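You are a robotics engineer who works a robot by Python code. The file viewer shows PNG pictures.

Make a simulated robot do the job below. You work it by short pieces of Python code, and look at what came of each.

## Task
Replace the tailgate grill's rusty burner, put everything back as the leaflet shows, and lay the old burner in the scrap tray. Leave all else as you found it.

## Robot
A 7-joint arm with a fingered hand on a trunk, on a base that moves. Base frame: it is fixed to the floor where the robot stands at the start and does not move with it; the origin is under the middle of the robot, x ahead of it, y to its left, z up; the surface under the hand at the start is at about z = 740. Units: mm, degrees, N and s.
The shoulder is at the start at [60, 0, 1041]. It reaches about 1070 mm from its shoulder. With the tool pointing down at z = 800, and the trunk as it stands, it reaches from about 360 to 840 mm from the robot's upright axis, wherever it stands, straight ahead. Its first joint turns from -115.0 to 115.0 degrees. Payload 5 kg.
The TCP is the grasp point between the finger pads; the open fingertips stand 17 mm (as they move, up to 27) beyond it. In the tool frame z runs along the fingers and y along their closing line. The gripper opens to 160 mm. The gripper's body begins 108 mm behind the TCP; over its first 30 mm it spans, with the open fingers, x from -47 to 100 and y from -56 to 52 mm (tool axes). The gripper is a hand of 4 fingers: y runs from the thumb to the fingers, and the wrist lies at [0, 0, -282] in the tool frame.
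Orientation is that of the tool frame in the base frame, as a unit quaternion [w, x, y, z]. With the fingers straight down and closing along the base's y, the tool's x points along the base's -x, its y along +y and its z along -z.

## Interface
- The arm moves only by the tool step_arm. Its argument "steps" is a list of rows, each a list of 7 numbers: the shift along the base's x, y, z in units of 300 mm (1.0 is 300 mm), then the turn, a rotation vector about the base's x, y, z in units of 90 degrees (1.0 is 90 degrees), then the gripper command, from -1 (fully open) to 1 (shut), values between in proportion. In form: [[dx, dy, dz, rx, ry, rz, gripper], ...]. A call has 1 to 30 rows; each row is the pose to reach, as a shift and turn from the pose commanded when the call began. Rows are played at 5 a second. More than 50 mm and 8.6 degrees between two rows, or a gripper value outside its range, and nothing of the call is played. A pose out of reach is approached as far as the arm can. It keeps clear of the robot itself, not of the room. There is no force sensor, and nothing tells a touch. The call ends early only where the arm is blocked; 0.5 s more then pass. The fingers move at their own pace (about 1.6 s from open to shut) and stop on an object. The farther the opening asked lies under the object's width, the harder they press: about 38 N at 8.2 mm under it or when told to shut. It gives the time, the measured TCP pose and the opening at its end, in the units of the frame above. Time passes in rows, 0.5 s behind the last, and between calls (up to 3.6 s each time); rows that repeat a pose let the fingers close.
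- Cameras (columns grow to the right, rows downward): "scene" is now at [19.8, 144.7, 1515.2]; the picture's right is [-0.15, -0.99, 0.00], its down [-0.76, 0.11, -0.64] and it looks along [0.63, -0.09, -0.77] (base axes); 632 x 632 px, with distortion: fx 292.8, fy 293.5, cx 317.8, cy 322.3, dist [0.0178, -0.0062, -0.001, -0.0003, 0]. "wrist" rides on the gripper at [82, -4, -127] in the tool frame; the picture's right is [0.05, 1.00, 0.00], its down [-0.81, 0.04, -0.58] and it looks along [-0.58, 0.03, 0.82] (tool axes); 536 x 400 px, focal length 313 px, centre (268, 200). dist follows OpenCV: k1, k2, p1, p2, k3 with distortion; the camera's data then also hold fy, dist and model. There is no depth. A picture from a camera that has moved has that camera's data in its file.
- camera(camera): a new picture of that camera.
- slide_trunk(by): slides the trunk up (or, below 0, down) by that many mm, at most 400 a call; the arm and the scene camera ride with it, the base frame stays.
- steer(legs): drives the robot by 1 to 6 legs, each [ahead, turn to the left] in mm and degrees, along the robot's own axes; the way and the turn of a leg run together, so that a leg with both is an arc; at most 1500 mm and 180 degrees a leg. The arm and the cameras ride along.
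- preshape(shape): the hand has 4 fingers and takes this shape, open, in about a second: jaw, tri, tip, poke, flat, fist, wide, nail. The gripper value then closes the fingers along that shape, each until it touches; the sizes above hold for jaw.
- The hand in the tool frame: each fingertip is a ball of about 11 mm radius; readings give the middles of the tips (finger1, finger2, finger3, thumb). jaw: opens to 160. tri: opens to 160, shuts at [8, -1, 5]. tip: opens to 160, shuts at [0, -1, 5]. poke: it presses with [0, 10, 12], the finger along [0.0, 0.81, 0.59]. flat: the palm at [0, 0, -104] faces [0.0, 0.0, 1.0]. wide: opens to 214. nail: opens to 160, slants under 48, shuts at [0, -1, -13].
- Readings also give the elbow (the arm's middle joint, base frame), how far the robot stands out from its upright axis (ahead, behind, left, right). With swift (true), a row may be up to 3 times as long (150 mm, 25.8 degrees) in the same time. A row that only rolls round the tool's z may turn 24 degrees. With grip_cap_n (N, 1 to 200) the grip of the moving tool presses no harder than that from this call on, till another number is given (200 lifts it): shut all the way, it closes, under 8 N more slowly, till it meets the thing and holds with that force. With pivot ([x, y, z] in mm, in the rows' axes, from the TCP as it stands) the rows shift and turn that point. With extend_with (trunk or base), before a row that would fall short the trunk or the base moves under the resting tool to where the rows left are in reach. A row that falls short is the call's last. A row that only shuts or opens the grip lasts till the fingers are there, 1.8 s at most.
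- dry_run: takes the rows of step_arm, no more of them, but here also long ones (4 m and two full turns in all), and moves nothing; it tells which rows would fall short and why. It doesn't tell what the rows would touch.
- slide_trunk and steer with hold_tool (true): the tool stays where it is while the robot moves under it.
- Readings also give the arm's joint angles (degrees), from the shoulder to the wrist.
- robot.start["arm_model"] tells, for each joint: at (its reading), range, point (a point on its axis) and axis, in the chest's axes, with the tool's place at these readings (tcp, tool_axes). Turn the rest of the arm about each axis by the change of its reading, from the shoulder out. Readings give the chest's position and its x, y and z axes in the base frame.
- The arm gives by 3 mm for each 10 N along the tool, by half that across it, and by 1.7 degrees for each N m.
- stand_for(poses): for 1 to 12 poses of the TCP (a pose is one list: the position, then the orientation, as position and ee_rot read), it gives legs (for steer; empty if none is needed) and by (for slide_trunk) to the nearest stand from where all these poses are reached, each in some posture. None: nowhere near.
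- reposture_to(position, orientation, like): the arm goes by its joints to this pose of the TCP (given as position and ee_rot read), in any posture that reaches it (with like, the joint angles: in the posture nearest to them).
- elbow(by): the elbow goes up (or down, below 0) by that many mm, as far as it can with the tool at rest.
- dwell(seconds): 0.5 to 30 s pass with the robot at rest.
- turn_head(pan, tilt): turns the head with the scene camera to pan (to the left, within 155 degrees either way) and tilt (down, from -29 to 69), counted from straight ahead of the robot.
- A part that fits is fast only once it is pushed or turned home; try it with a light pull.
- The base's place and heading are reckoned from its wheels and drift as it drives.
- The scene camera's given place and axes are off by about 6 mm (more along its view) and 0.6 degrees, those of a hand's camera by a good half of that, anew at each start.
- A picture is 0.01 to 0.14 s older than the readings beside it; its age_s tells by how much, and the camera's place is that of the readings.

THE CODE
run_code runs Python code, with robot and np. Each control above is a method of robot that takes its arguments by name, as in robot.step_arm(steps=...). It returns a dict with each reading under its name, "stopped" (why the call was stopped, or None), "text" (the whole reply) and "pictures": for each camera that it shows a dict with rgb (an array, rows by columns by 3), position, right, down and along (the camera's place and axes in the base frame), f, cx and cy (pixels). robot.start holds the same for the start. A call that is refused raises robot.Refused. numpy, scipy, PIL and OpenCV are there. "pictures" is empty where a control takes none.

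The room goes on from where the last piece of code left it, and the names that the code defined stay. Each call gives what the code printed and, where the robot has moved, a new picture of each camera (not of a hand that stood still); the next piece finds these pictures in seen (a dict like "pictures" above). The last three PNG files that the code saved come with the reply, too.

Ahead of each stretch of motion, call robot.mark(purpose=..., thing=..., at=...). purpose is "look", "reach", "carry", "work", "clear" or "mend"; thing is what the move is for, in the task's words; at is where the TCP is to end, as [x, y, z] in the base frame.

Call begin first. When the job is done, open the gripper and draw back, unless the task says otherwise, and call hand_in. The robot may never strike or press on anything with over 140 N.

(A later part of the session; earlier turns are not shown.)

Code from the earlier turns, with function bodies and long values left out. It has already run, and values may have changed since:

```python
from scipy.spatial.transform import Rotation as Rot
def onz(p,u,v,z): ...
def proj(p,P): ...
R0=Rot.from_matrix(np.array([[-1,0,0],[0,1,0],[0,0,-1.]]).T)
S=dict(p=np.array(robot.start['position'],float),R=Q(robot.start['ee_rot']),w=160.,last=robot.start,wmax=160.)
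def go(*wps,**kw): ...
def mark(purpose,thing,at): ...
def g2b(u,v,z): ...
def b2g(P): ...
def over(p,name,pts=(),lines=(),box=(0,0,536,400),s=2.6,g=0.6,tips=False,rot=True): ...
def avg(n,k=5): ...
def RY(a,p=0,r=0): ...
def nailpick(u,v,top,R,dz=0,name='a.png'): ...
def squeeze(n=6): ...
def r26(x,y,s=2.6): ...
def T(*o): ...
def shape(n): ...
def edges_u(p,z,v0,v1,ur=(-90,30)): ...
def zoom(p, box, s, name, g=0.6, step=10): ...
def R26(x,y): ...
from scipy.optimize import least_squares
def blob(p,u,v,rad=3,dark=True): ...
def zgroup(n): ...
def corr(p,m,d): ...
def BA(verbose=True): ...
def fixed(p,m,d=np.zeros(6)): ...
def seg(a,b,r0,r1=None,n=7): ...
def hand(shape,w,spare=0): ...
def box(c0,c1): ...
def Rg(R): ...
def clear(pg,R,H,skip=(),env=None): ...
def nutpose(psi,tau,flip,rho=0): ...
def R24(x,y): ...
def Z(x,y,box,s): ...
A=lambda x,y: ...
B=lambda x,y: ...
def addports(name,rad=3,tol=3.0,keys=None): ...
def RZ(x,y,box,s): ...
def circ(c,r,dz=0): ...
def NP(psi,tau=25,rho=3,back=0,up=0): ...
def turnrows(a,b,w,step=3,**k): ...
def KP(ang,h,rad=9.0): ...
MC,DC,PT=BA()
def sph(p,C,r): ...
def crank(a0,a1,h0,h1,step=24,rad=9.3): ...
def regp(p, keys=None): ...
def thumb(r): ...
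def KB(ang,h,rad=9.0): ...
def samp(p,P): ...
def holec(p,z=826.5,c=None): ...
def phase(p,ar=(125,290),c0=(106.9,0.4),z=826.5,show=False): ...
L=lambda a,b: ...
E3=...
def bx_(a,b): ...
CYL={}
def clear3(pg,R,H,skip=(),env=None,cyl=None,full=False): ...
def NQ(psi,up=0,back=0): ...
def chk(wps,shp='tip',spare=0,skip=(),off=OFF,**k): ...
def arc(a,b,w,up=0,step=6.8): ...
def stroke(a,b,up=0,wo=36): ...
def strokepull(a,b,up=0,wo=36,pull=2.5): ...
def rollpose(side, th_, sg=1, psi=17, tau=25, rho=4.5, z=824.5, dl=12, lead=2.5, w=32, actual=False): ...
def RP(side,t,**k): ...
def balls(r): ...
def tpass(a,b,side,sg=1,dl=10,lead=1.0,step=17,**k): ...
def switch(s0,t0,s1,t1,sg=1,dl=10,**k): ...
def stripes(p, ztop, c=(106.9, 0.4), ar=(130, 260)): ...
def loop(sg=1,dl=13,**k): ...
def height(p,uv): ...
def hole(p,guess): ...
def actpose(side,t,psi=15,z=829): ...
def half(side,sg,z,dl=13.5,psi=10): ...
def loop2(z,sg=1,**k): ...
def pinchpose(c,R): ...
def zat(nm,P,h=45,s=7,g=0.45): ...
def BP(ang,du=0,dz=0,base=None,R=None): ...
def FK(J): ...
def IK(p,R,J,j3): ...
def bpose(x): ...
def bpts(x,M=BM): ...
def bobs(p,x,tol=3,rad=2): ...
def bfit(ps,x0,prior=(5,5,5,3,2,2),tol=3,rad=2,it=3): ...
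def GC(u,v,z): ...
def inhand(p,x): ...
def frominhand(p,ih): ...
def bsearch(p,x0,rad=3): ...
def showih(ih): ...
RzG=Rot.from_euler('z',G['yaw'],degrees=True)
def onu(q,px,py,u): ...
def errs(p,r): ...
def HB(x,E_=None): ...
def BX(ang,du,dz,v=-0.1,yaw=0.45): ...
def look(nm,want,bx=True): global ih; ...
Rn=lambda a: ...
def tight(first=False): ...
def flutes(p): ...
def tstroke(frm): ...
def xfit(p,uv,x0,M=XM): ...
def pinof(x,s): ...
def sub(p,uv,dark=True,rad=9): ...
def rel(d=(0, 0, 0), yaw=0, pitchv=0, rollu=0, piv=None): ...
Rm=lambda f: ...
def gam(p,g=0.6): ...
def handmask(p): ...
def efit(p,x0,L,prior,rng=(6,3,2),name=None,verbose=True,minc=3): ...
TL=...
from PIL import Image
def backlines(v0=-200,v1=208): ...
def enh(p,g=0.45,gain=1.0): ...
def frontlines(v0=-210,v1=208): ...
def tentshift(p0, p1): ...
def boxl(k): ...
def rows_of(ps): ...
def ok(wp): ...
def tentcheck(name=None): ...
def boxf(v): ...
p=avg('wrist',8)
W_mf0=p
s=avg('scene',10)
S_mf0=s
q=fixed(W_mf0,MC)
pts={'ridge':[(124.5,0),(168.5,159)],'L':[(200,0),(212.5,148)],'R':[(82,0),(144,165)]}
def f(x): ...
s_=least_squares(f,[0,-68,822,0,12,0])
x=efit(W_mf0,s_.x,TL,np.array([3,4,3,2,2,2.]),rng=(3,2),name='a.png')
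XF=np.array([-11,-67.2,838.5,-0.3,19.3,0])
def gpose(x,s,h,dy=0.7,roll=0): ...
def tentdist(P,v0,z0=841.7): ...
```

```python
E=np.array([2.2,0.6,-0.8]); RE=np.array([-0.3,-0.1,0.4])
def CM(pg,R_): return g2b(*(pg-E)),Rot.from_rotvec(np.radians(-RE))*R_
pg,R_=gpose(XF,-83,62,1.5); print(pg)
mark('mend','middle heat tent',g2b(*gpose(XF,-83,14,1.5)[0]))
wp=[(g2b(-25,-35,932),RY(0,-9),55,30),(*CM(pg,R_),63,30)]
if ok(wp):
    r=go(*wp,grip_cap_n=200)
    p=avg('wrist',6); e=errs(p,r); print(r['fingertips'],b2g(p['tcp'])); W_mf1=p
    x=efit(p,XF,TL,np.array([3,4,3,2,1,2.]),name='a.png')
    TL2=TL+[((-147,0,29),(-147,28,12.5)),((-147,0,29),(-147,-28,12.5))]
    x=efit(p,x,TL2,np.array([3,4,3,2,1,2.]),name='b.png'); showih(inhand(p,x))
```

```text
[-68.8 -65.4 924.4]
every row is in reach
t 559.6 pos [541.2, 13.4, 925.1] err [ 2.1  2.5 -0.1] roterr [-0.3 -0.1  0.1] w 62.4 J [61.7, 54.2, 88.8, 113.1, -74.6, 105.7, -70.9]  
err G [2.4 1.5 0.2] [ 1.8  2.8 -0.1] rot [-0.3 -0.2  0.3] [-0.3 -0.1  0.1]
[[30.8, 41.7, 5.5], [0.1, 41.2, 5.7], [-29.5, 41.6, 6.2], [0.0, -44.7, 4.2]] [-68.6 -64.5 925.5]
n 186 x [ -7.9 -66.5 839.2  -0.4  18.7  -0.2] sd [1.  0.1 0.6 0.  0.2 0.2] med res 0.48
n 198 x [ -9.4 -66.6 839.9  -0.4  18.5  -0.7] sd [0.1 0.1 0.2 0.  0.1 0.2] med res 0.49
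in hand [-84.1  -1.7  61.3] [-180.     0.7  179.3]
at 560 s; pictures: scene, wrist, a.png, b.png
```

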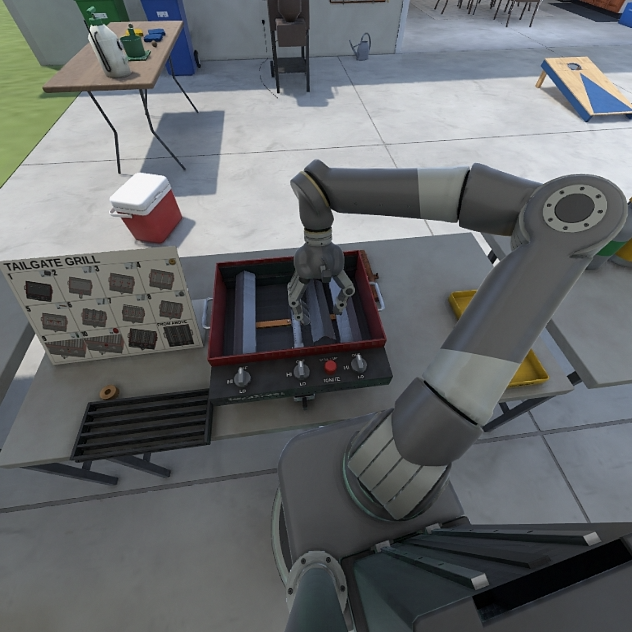

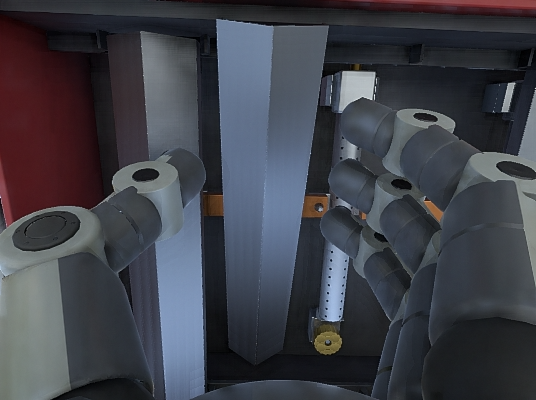

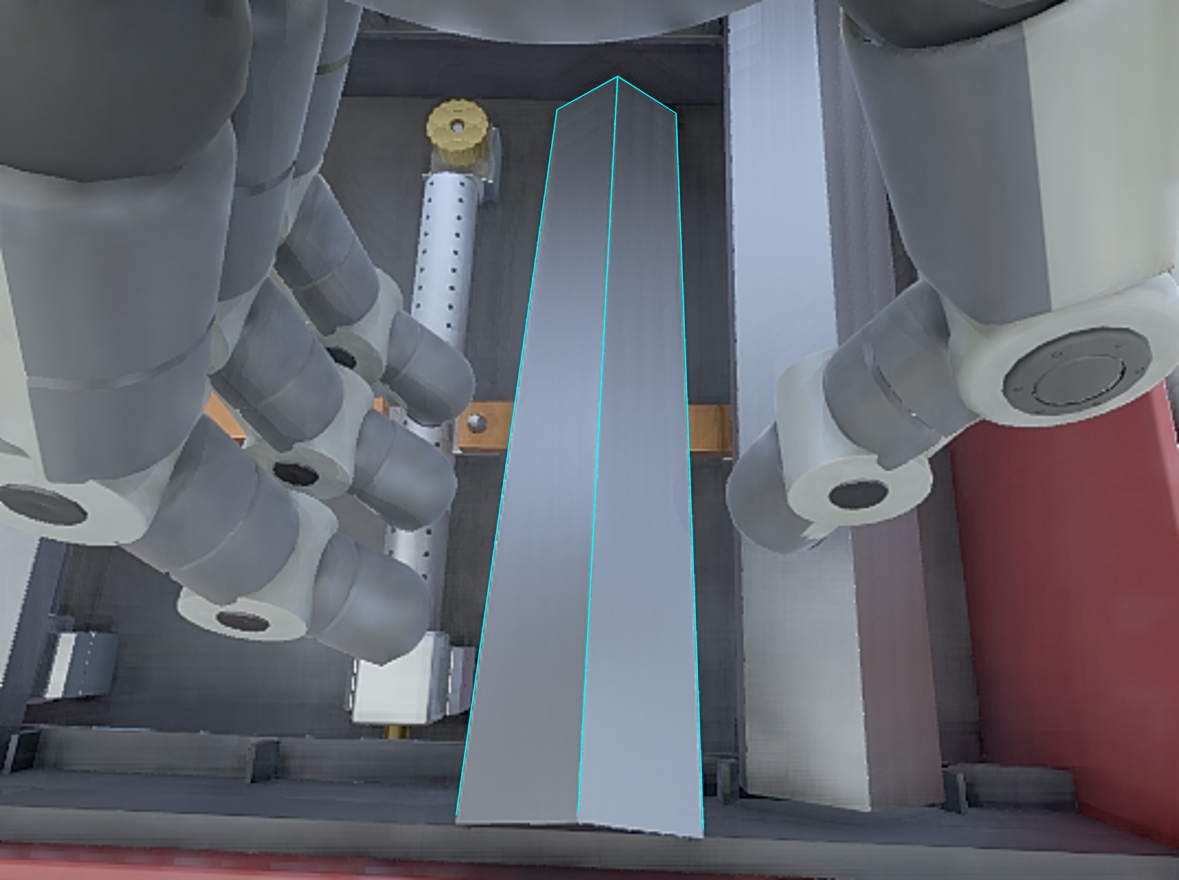

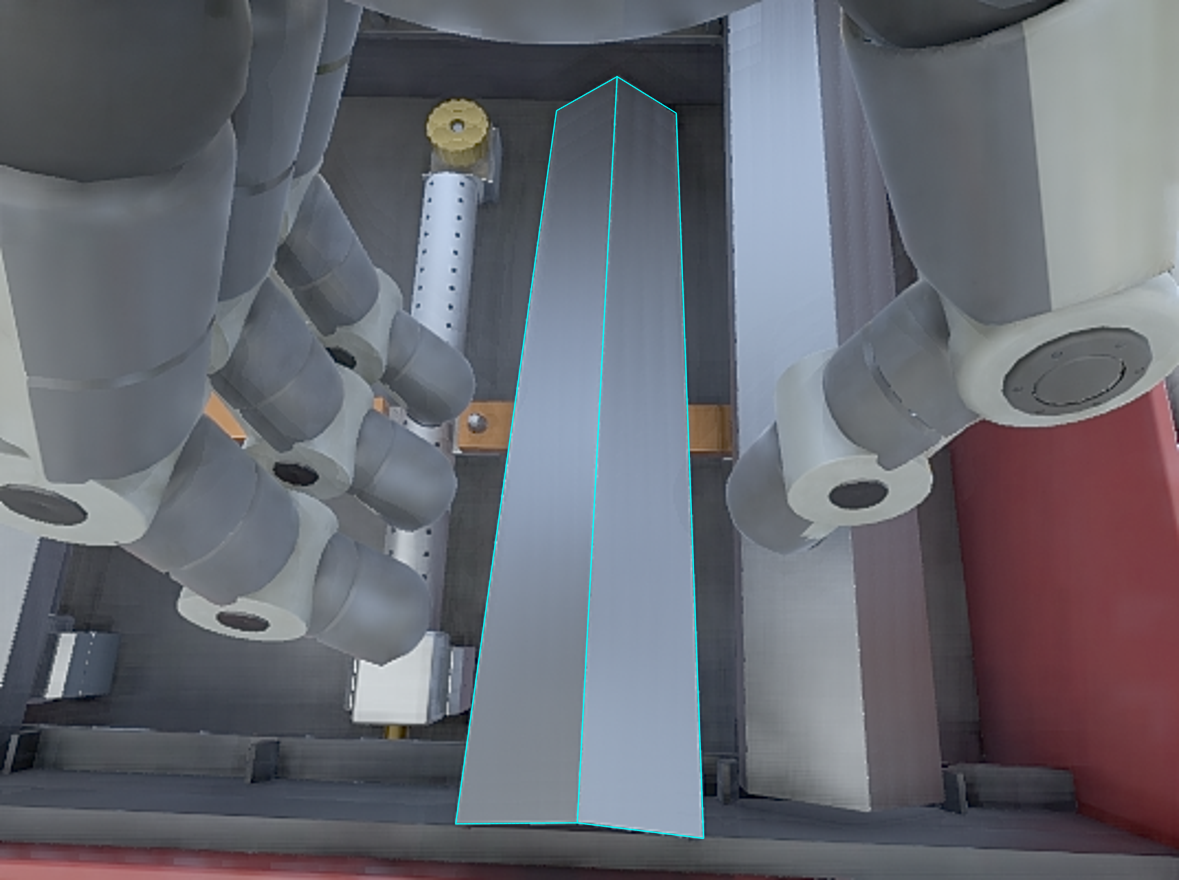

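```python
XF=x.copy(); XF[5]=0; XF[4]=18.7
E=b2g(p['tcp'])-b2g(S['p']); RE=e[1]
wp=[(*CM(*gpose(XF,-83,28,1.4)),63,18),(*CM(*gpose(XF,-83,14.3,1.2)),62,7)]
r=go(*wp)
p=avg('wrist',4); e=errs(p,r); print(r['fingertips'],b2g(p['tcp'])); W_mf2=p
TL3=TL[:3]+TL2[5:]
x=efit(p,XF,TL3,np.array([3,4,3,2,0.5,2.]),name='a.png'); ih=inhand(p,x); showih(ih)
if 12<ih[0][2]<16 and abs(ih[0][1]+1)<2.5:
    r=go((None,None,52),(None,None,30),(None,None,30),(None,None,30),grip_cap_n=35)
    p=avg('wrist',4); e=errs(p,r); print(r['fingertips'],b2g(p['tcp'])); W_mf3=p
    x=efit(p,XF,TL3,np.array([3,4,3,2,0.5,2.]),name='b.png'); ih=inhand(p,x); showih(ih)
```

```text
t 560.8 pos [526.0, 15.9, 880.4] err [1.7 3.5 0.5] roterr [ 0.  -0.2  0. ] w 62.5 J [62.1, 57.8, 86.6, 118.4, -76.6, 99.5, -65.0]  
err G [2.4 1.4 0.1] [1.2 3.7 0.5] rot [-0.1 -0.1  0.3] [ 0.  -0.2  0. ]
[[30.8, 41.7, 5.5], [0.1, 41.2, 5.7], [-29.5, 41.6, 6.2], [0.0, -44.7, 4.2]] [-83.5 -65.  880. ]
n 156 x [ -9.1 -67.  838.5  -0.4  18.8  -0.2] sd [0.1 0.1 0.2 0.  0.1 0.2] med res 0.5
in hand [-83.7  -1.7  15.3] [-179.8   -0.   179.6]
t 562.1 pos [526.1, 15.9, 880.2] err [1.8 3.5 0.3] roterr [ 0.  -0.2  0. ] w 51.3 J [62.1, 57.8, 86.6, 118.4, -76.6, 99.5, -65.0]  
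err G [ 2.4  1.4 -0.1] [1.3 3.7 0.3] rot [-0.1 -0.1  0.2] [ 0.  -0.2  0. ]
[[29.9, 36.8, 6.1], [0.1, 36.4, 6.1], [-30.0, 34.9, 5.3], [0.3, -37.5, 2.8]] [-83.4 -64.9 879.8]
n 138 x [ -8.8 -66.  838.8  -0.7  18.8  -1.4] sd [0.1 0.1 0.2 0.  0.1 0.2] med res 0.49
in hand [-83.8  -0.8  14.8] [-179.6   -0.   178.6]
at 562 s; pictures: scene, wrist, a.png, b.png
```

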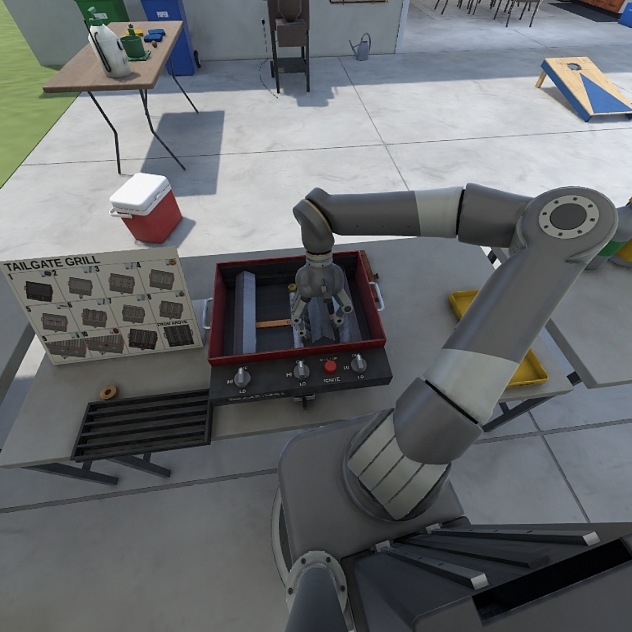

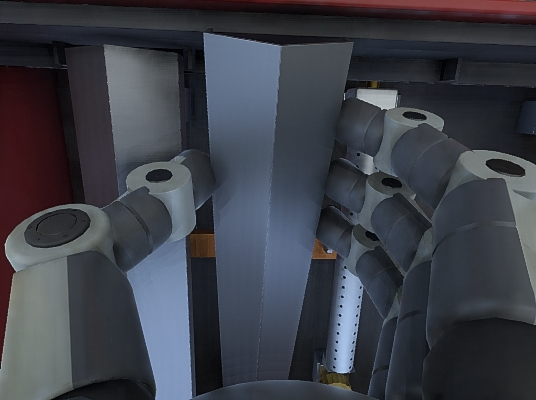

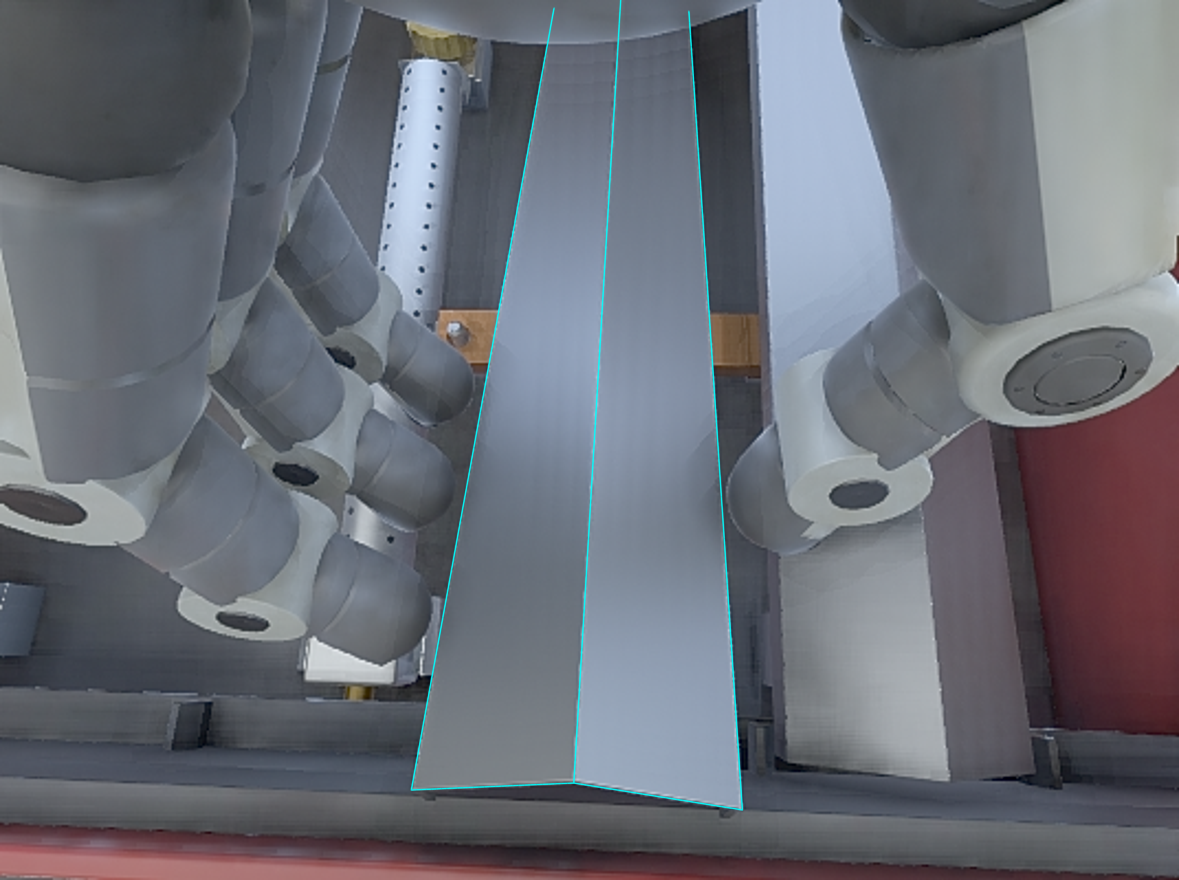

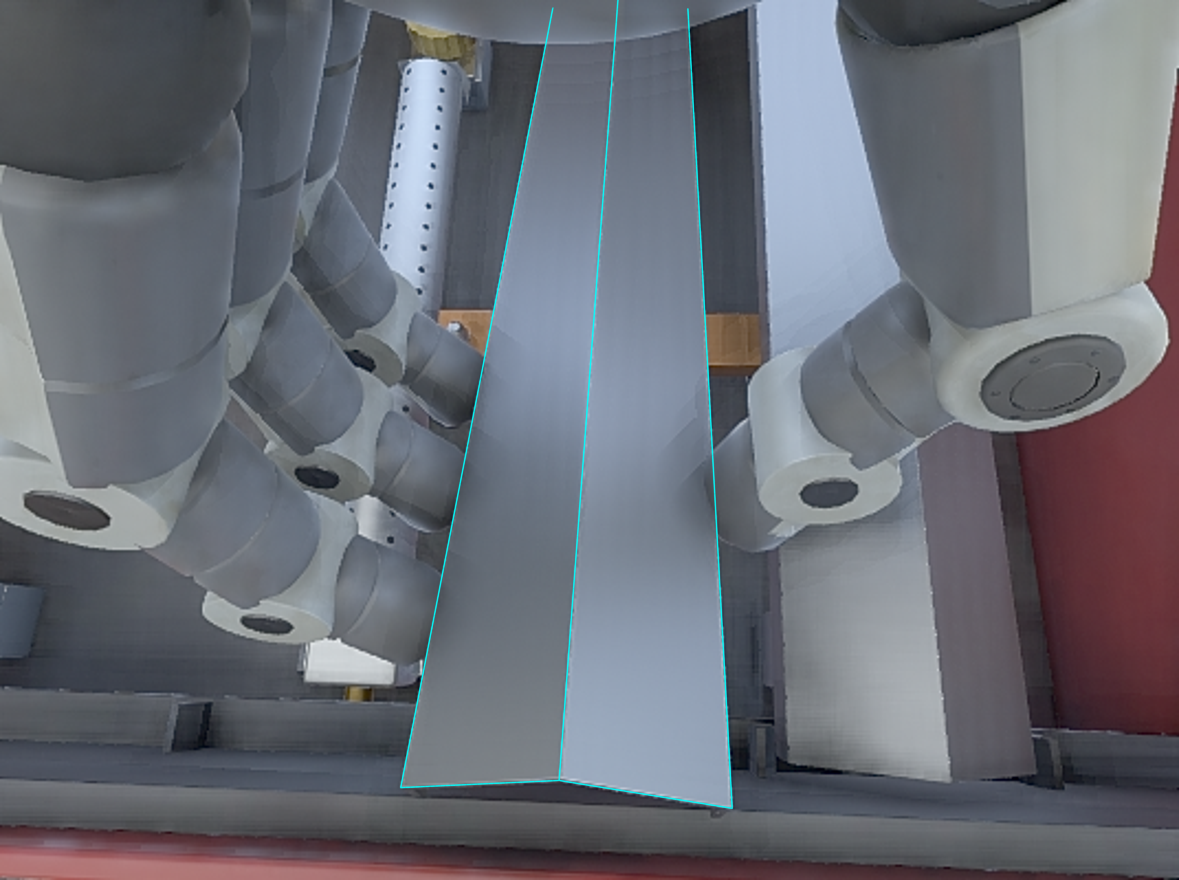

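```python
def tentcheck2(name=None):
    p=avg('wrist',4); e=errs(p,S['last']); 
    x=efit(p,frominhand(p,ih),TL3,np.array([3,4,3,2,3,4.]),rng=(8,4,2),name=name); i2=inhand(p,x); showih(i2)
    d=np.degrees((ih[1].inv()*i2[1]).as_rotvec()); print('turned in hand',d.round(2), 'TCP',b2g(p['tcp']))
    print('ends',[b2g(v).round(1) for v in bpts(x,np.array([[-147,0,0],[147,0,0],[147,0,29]]))])
    return p,x,d,e
r=go((*rel((-0.5,0,4)),None,4),(*rel((-2,0,16)),None,6))
p,x,d,e=tentcheck2('a.png'); W_mf4=p; print(r['fingertips'])
```

```text
t 563.4 pos [524.6, 15.1, 896.2] err [2.3 2.4 0.3] roterr [-0.1  0.1  0. ] w 50.9 J [63.0, 56.4, 88.1, 117.9, -75.3, 101.1, -66.5]  
err G [1.6 1.3 0.2] [1.9 2.7 0.3] rot [-0.1  0.1  0.3] [-0.1  0.1  0.1]
n 142 x [-12.5 -66.  853.2  -0.7  20.3  -1.4] sd [0.1 0.1 0.2 0.  0.1 0.2] med res 0.48
in hand [-83.6  -0.7  16.6] [-179.6   -1.3  178.6]
turned in hand [0.  1.3 0.1] TCP [-86.2 -65.1 896. ]
ends [array([-150.4,  -64.4,  904.2]), array([125.3, -67.6, 802.3]), array([135.4, -67. , 829.5])]
[[29.9, 36.8, 6.1], [0.1, 36.4, 6.1], [-30.0, 34.9, 5.3], [0.3, -37.5, 2.8]]
at 563 s; pictures: scene, wrist, a.png
```

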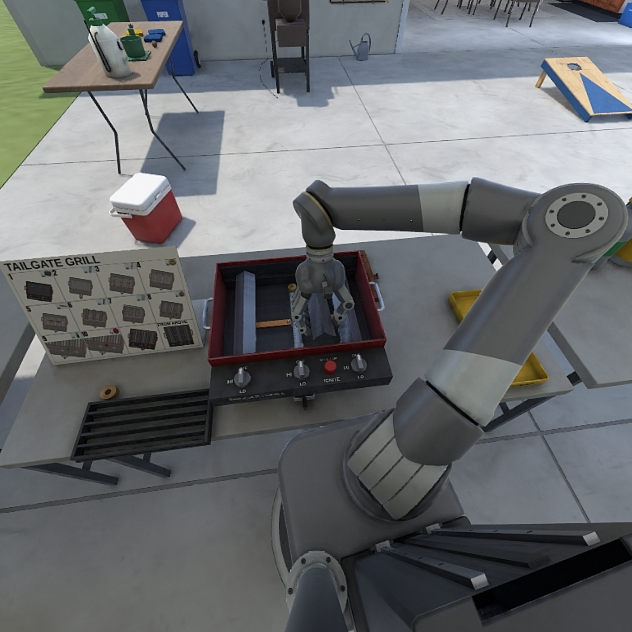

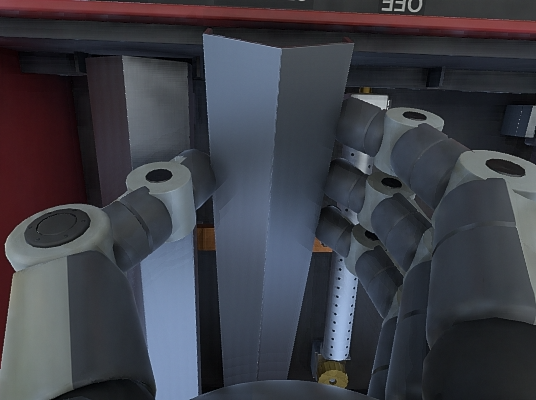

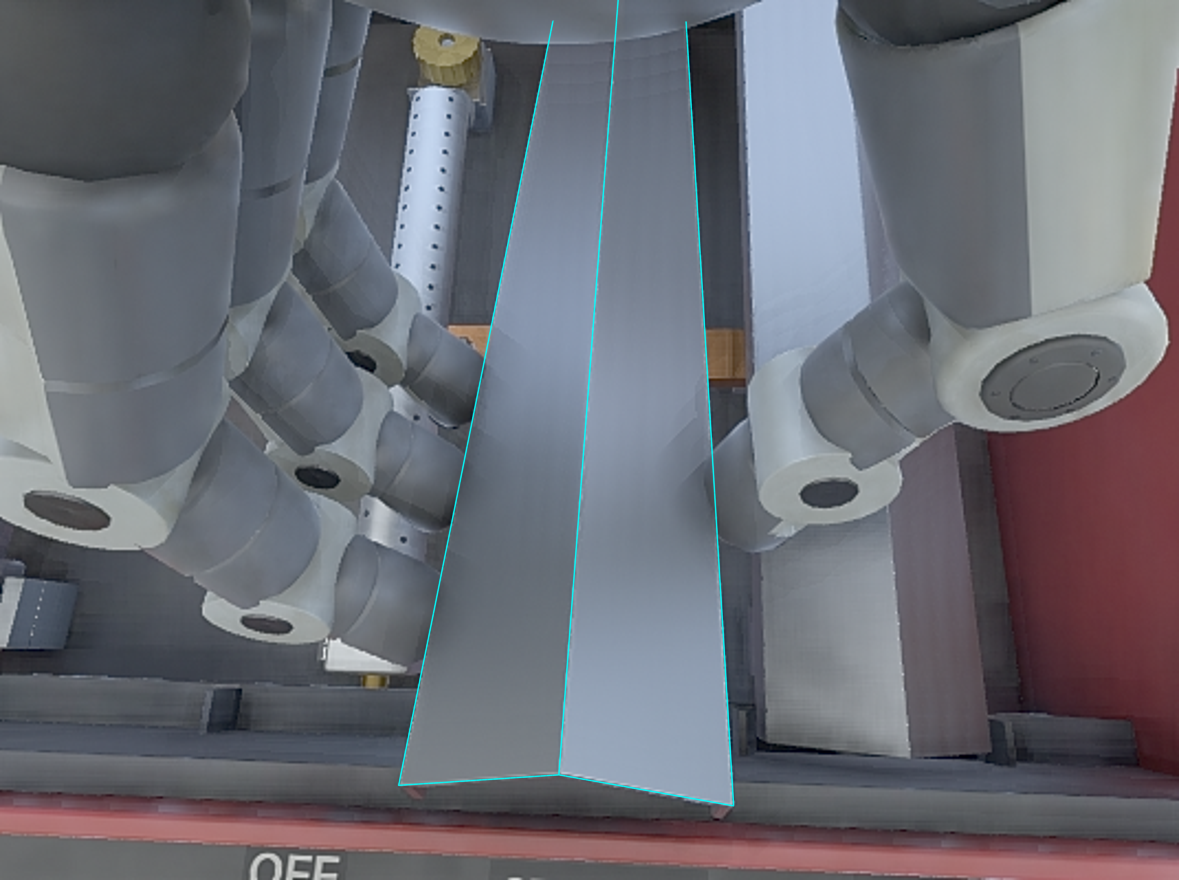

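```python
ih=inhand(p,x); ih=(ih[0],ih[1]*Rot.from_euler('x',0.8,degrees=True))
E=e[0]; RE=e[1]
def NE(un,v,zn,pit,yaw=0.3):
    Rb=Rot.from_euler('ZYX',[yaw,pit,0],degrees=True); a=Rb.apply([147,0,0]); return [un+a[0],v,zn+a[2],yaw,pit,0]
wp=[(*HB(NE(-152,-66,908,17,-0.5)),None,8,3),(*HB(NE(-152,-66,910,10,0)),None,12,3.5),(*HB(NE(-151,-30,910,8.5)),None,20,3),(*HB(NE(-149.5,0.5,908,8.5)),None,16,3)]
if ok(wp):
    r=go(*wp); p,x,d,e=tentcheck2('a.png'); W_mf5=p
```

```text
every row is in reach
t 565.7 pos [534.0, 76.7, 913.7] err [2.2 0.3 0.8] roterr [-0.3 -0.1  0.4] w 50.9 J [59.9, 54.1, 95.8, 123.3, -77.3, 92.8, -51.8]  
err G [ 2.9 -1.5 -0.2] [2.1 0.6 0.8] rot [-0.4  0.   0.6] [-0.3 -0.1  0.4]
n 143 x [ -3.   -2.4 885.8   0.7   8.4  -0.8] sd [0.1 0.1 0.2 0.  0.1 0.2] med res 0.51
in hand [-83.6  -0.7  16.7] [-179.5   -1.3  178.9]
turned in hand [-0.5 -0.  -0.1] TCP [-83.9  -3.5 912.7]
ends [array([-148.4,   -4.1,  907.3]), array([142.4,  -0.7, 864.3]), array([146.7,  -0.3, 893. ])]
at 566 s; pictures: scene, wrist, a.png
```

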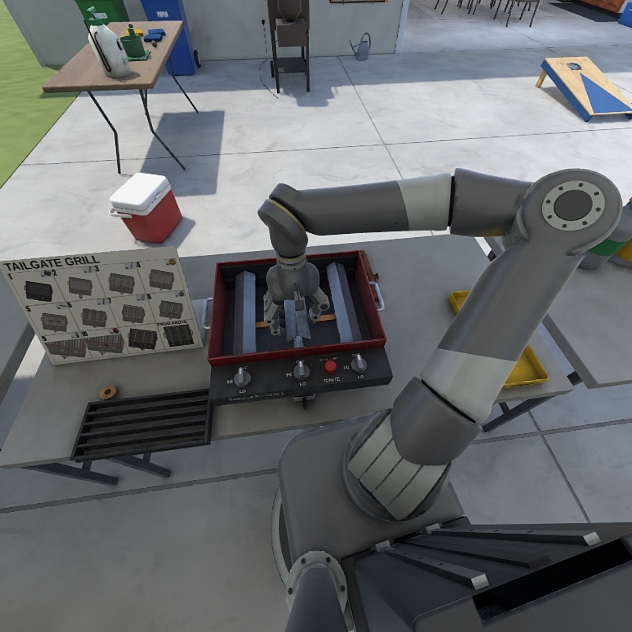

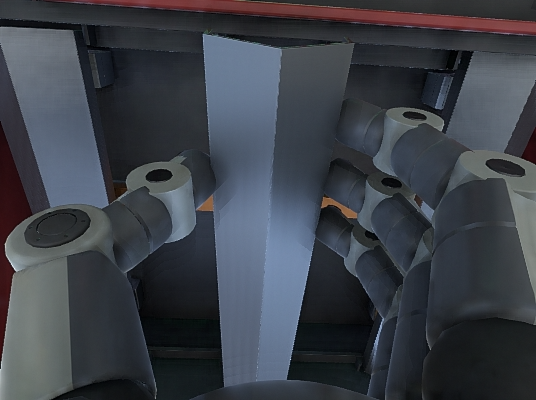

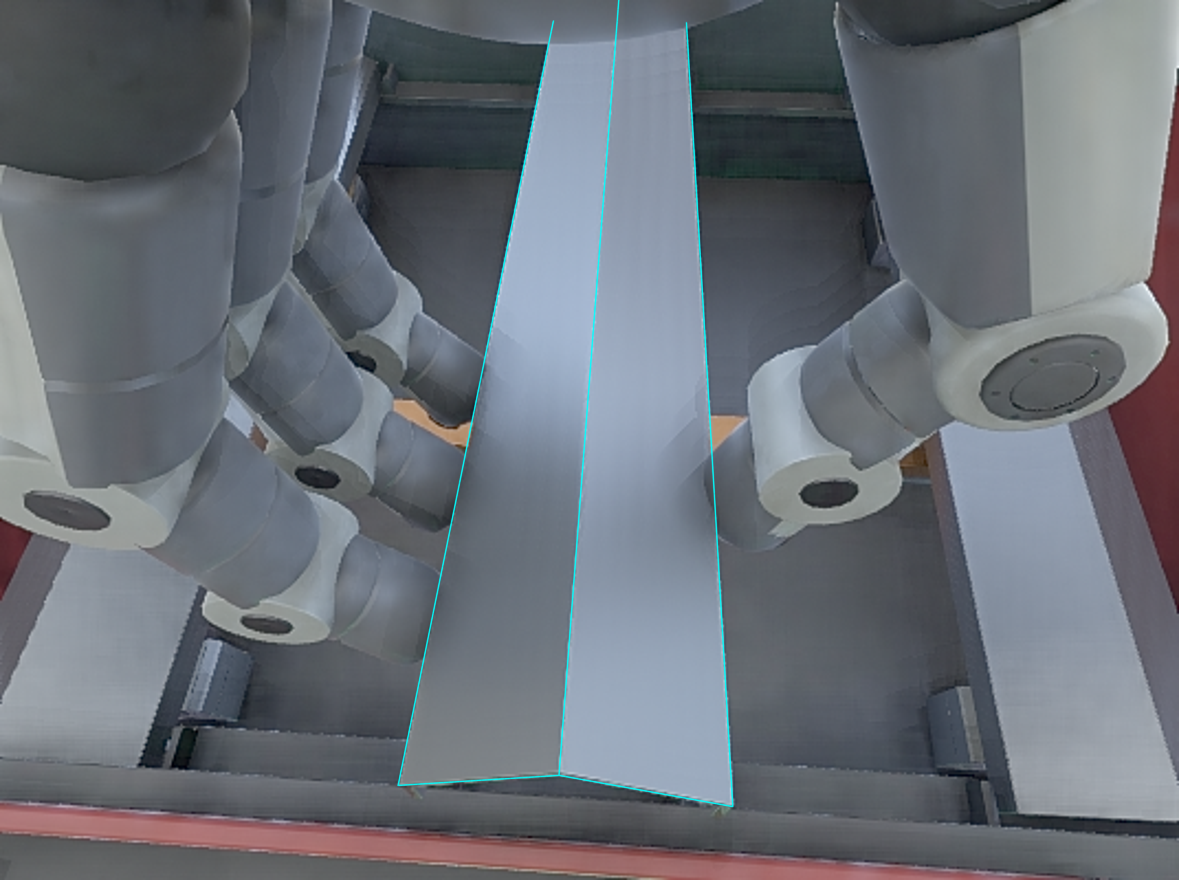

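```python
q=fixed(W_mf5,MC)
a=zoom(W_mf5,(50,10,150,80),6.5,None,g=0.4); b=zoom(W_mf5,(410,30,510,100),6.5,None,g=0.4)
c=zoom(W_mf5,(110,320,210,390),6.5,None,g=0.4); d_=zoom(W_mf5,(310,320,410,390),6.5,None,g=0.4)
Image.fromarray(np.vstack([np.hstack([a,b]),np.hstack([c,d_])])).save('a.png')
for v in (-105.5,105.5):
    print(v,proj(q,np.array([g2b(-137,v,841),g2b(-137,v,848),g2b(142,v,841),g2b(142,v,848)])))
```

```text
-105.5 [[100.8  39.9]
 [ 95.2  40.2]
 [151.2 349.3]
 [148.9 355.6]]
105.5 [[449.7  66.8]
 [455.8  67.9]
 [357.2 357.2]
 [358.9 363.5]]
at 566 s; pictures: a.png
```

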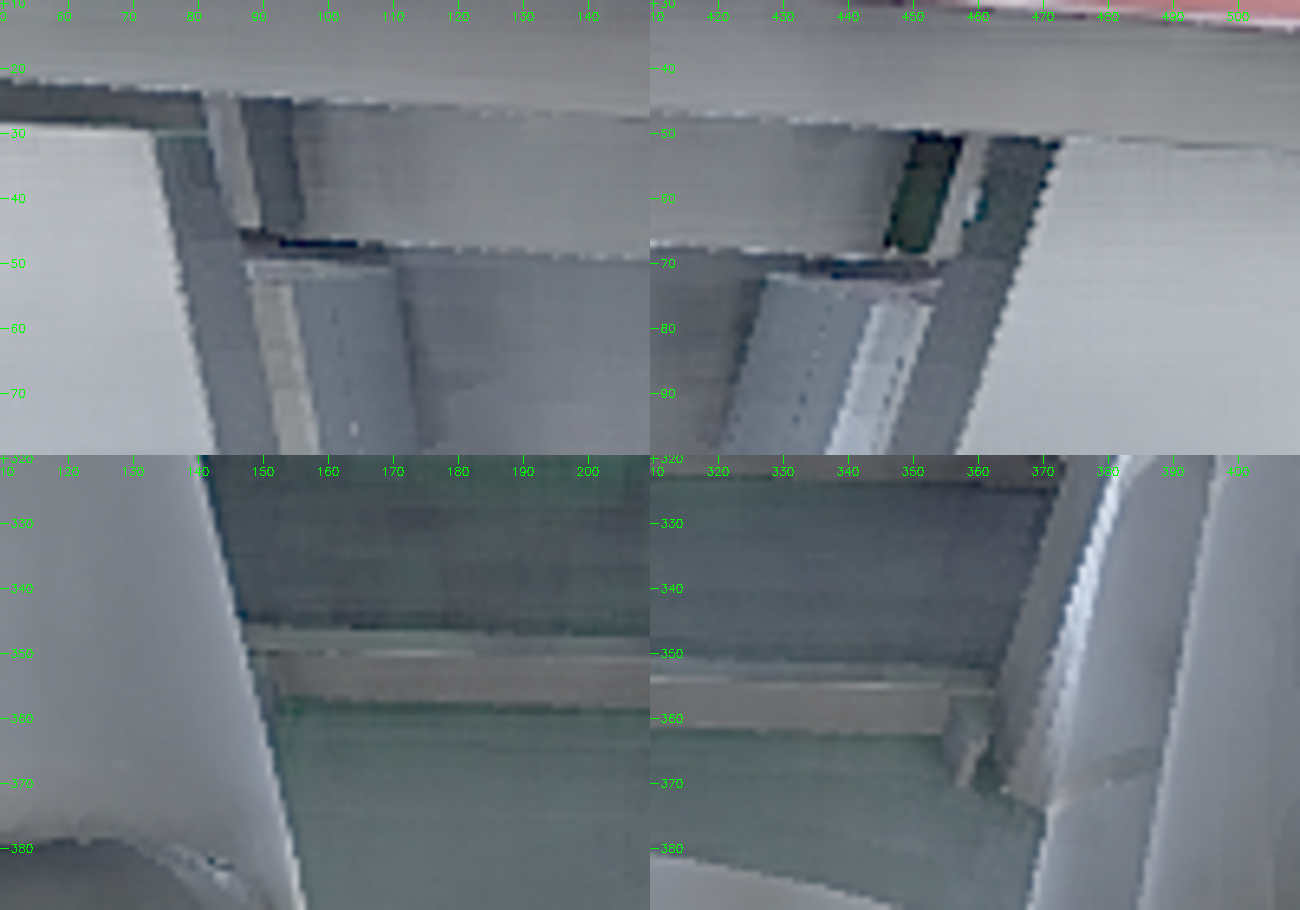

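```python
print([b2g(onz(q,a_,b_,887)).round(1) for a_,b_ in ((90,24),(455,50))])
ih=inhand(W_mf5,x); ih=(ih[0],ih[1]*Rot.from_euler('x',0.6,degrees=True))
E=b2g(W_mf5['tcp'])-b2g(S['p']); RE=np.degrees((W_mf5['R']*S['R'].inv()).as_rotvec())
wp=[(*HB(NE(-147,-2.5,899,8.7,0.1)),None,6,3),(*HB(NE(-143,-2.5,891,8.5,0.1)),None,5,3),(*HB(NE(-143,-2.5,880,6.5,0.1)),None,6,3)]
r=go(*wp); p,x,d,e=tentcheck2('a.png'); W_mf6=p
```

```text
[array([-145.6,  -87.9,  887. ]), array([-146.8,   80.1,  887. ])]
t 567.3 pos [538.3, 78.6, 888.1] err [1.3 2.2 0.4] roterr [-0.4 -0.1  0.1] w 50.9 J [59.0, 55.0, 93.2, 125.3, -79.6, 88.1, -47.3]  
err G [0.6 0.6 0.9] [1.  2.4 0.4] rot [-0.3 -0.1  0.3] [-0.4 -0.1  0.1]
n 144 x [  0.8  -0.7 864.2  -0.1   6.7  -1.1] sd [0.1 0.1 0.2 0.  0.1 0.2] med res 0.5
in hand [-83.7  -0.6  17.1] [-179.7   -1.6  178.3]
turned in hand [-1.2  0.3  0.1] TCP [-81.   -0.7 888.6]
ends [array([-145.2,   -0.6,  881.2]), array([146.9,  -0.9, 847.2]), array([150.2,  -0.3, 876. ])]
at 567 s; pictures: scene, wrist, a.png
```

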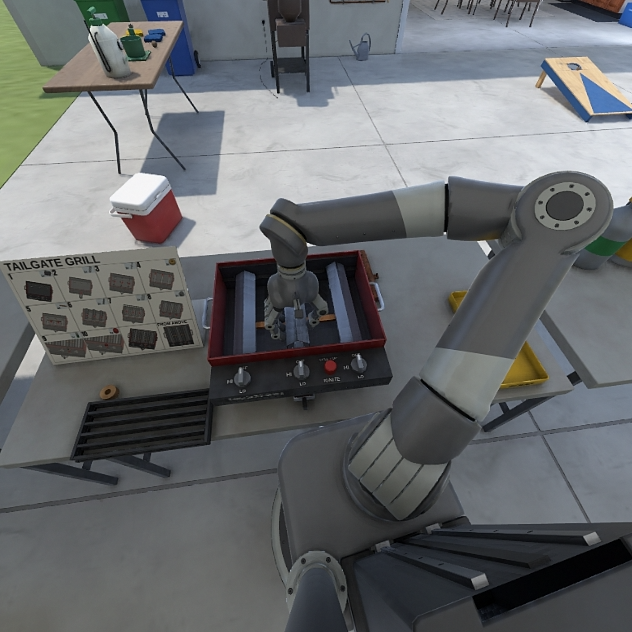

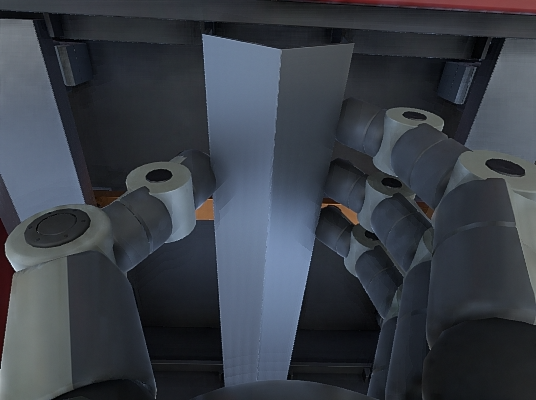

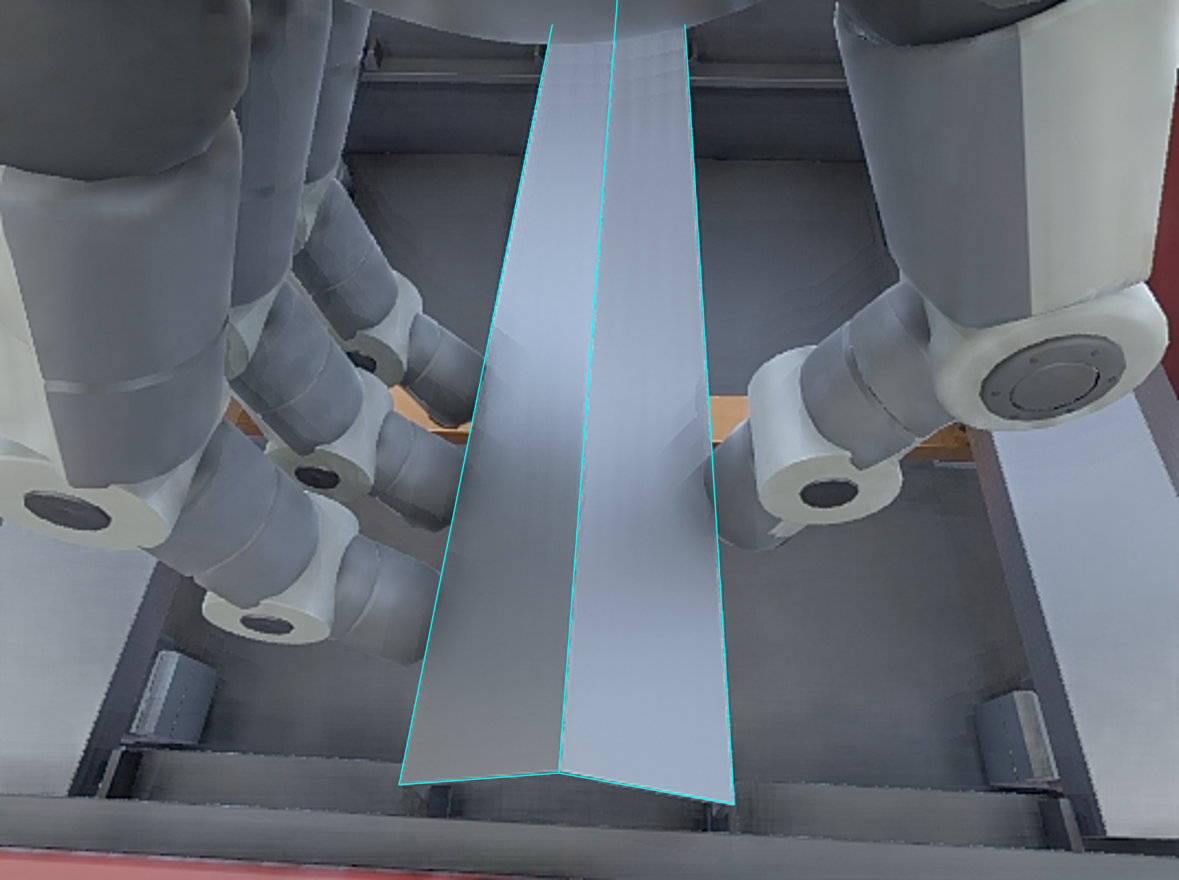

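```python
q=fixed(W_mf6,MC)
a=zoom(W_mf6,(180,10,380,70),6.5,None,g=0.4); c=zoom(W_mf6,(160,340,360,390),6.5,None,g=0.4)
Image.fromarray(np.vstack([a,c])).save('a.png')
for v in (-34,34):
    print(v,proj(q,np.array([g2b(-136,v,841),g2b(-145,v,841),g2b(-145,v,849),g2b(141,v,841),g2b(141,v,849)])).round(1).tolist())
```

```text
-34 [[209.2, 45.0], [208.4, 25.2], [205.9, 25.6], [220.6, 363.7], [219.5, 371.9]]
34 [[338.7, 52.7], [341.6, 33.5], [345.1, 34.2], [290.7, 365.4], [291.3, 373.5]]
at 567 s; pictures: a.png
```

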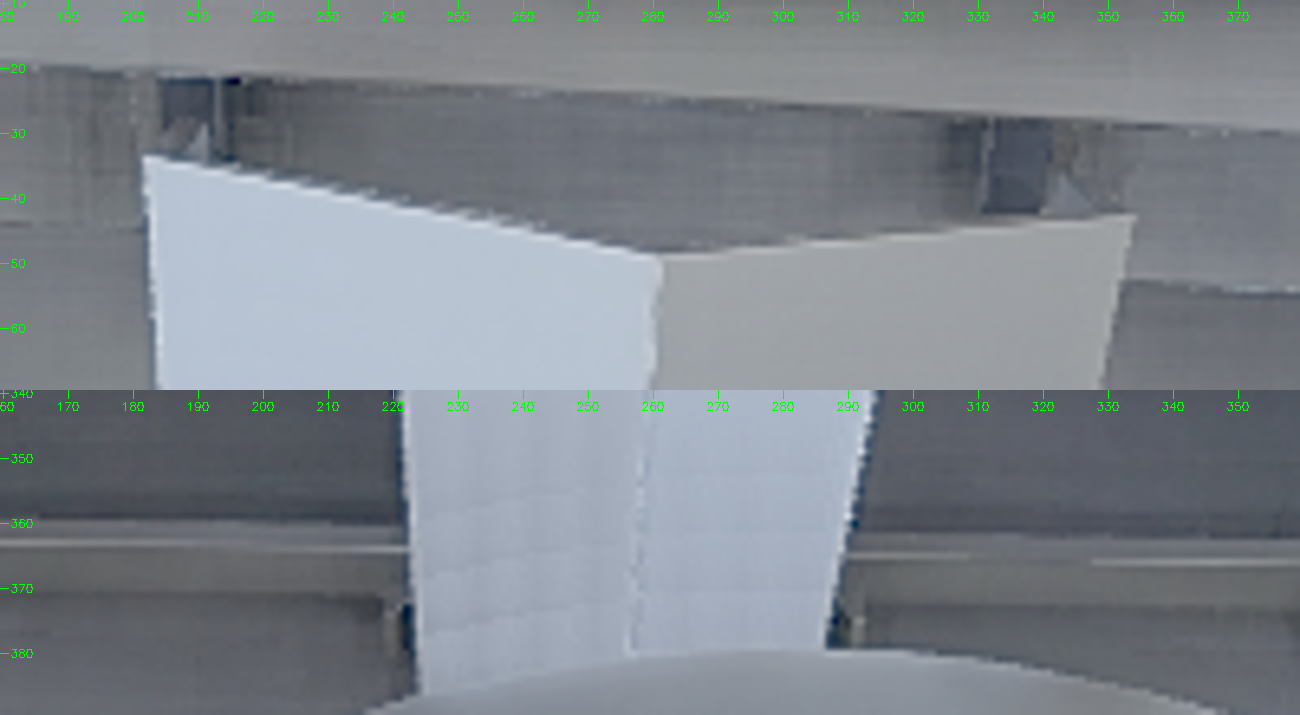

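```python
ih=inhand(W_mf6,x); ih=(ih[0],ih[1]*Rot.from_euler('x',0.8,degrees=True))
E=b2g(W_mf6['tcp'])-b2g(S['p']); RE=np.degrees((W_mf6['R']*S['R'].inv()).as_rotvec())
wp=[(*HB(NE(-143.3,-0.5,874,5.4,0.25)),None,6,3),(*HB(NE(-143.5,-0.5,852,1.4,0.25)),None,7,3),(*HB(NE(-144,-0.5,841,0.1,0.25)),None,3.5,3)]
r=go(*wp); p,x,d,e=tentcheck2('a.png'); W_mf7=p
```

```text
t 569.3 pos [539.5, 78.7, 856.8] err [2.6 2.6 2. ] roterr [-0.2 -0.2  0.1] w 50.7 J [59.9, 56.2, 91.9, 132.1, -86.8, 80.4, -37.5]  
err G [0.4 0.5 0.6] [2.3 2.9 2. ] rot [-0.3 -0.2  0.2] [-0.2 -0.2  0.1]
n 141 x [  3.5  -0.9 840.9   0.1  -0.1  -1.1] sd [0.2 0.1 0.2 0.  0.1 0.2] med res 0.49
in hand [-84.4  -0.7  16.8] [-179.6   -1.5  178. ]
turned in hand [-1.1 -0.1 -0.1] TCP [-81.3  -1.1 855.4]
ends [array([-143.5,   -1. ,  840.7]), array([150.5,  -0.8, 841.2]), array([150.4,  -0.2, 870.2])]
at 569 s; pictures: scene, wrist, a.png
```

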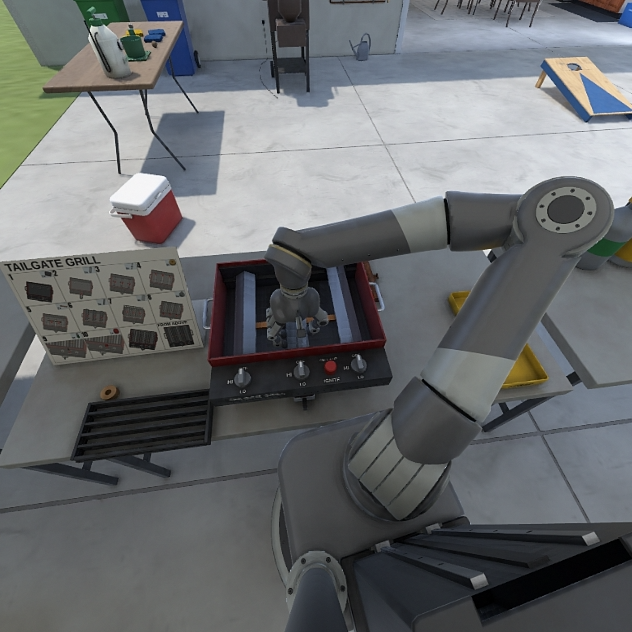

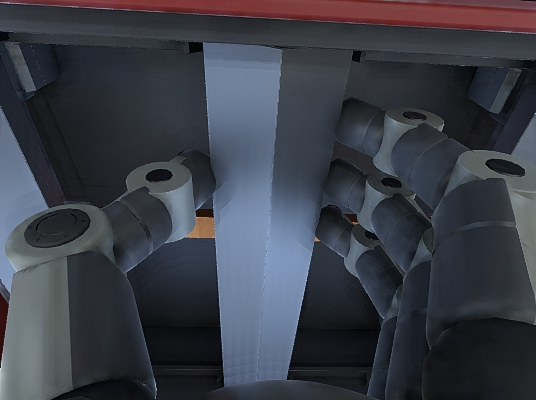

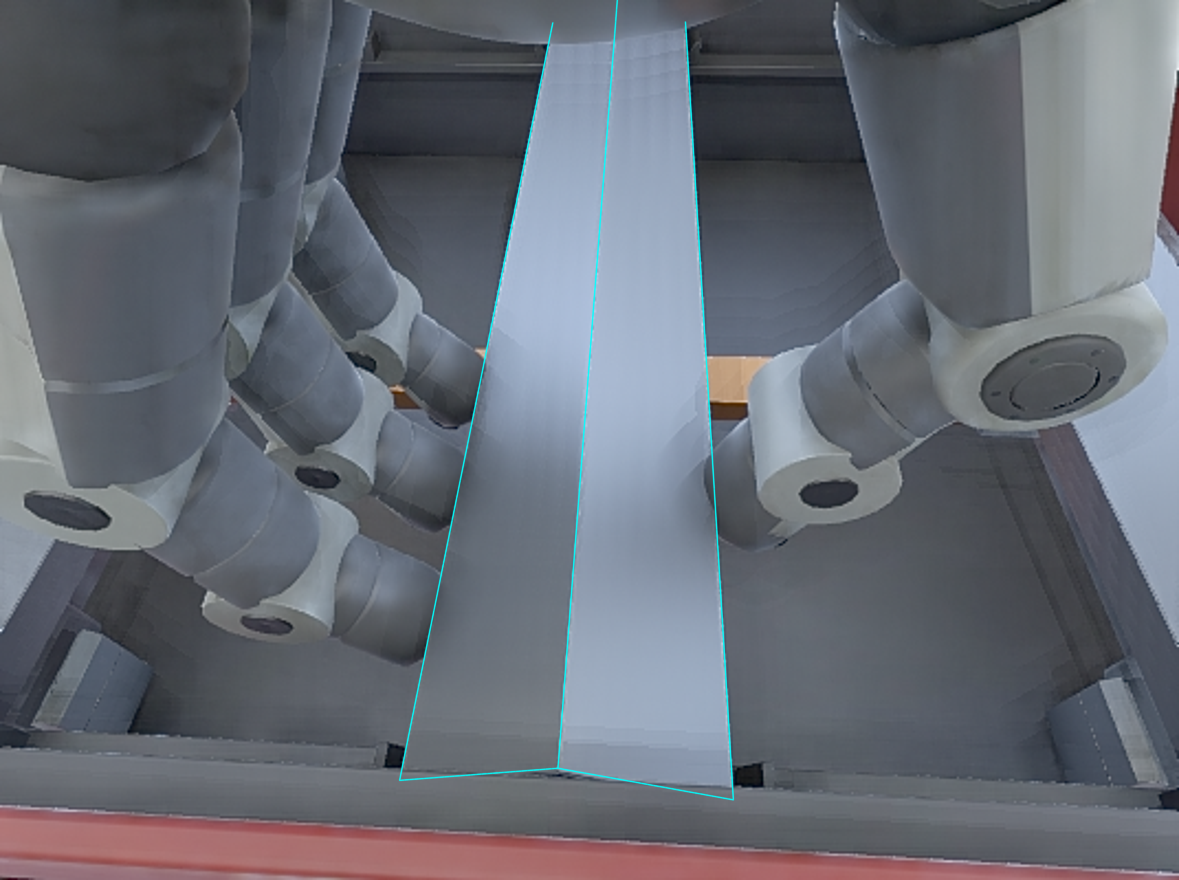

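```python
mark('clear','middle heat tent',g2b(-70,0,960))
r=go((None,None,54),(None,None,64),(*rel((0,0,30)),68,15),(g2b(-70,0,960),RY(0),70,40))
p=avg('wrist',6); e=errs(p,r); W_all=p
x=efit(p,[3,0,841.5,0.3,0,0],TL,np.array([3,4,3,2,1,3.]),name='a.png')
over(fixed(p,MC),'b.png',box=(0,0,536,400),s=2.5,g=0.5)
```

```text
t 571.6 pos [549.4, 79.5, 960.3] err [0.7 3.3 0.3] roterr [-0.4 -0.2  0.3] w 69.8 J [62.9, 50.1, 102.8, 122.7, -78.3, 93.7, -50.7]  
err G [ 0.5  4.8 -0.7] [0.3 3.4 0.3] rot [-0.3 -0.2  0.6] [-0.4 -0.2  0.3]
n 177 x [  3.5   2.2 841.6   0.2  -0.2  -1. ] sd [1.1 0.1 0.4 0.  0.2 0.2] med res 0.48
at 572 s; pictures: scene, wrist, a.png, b.png
```

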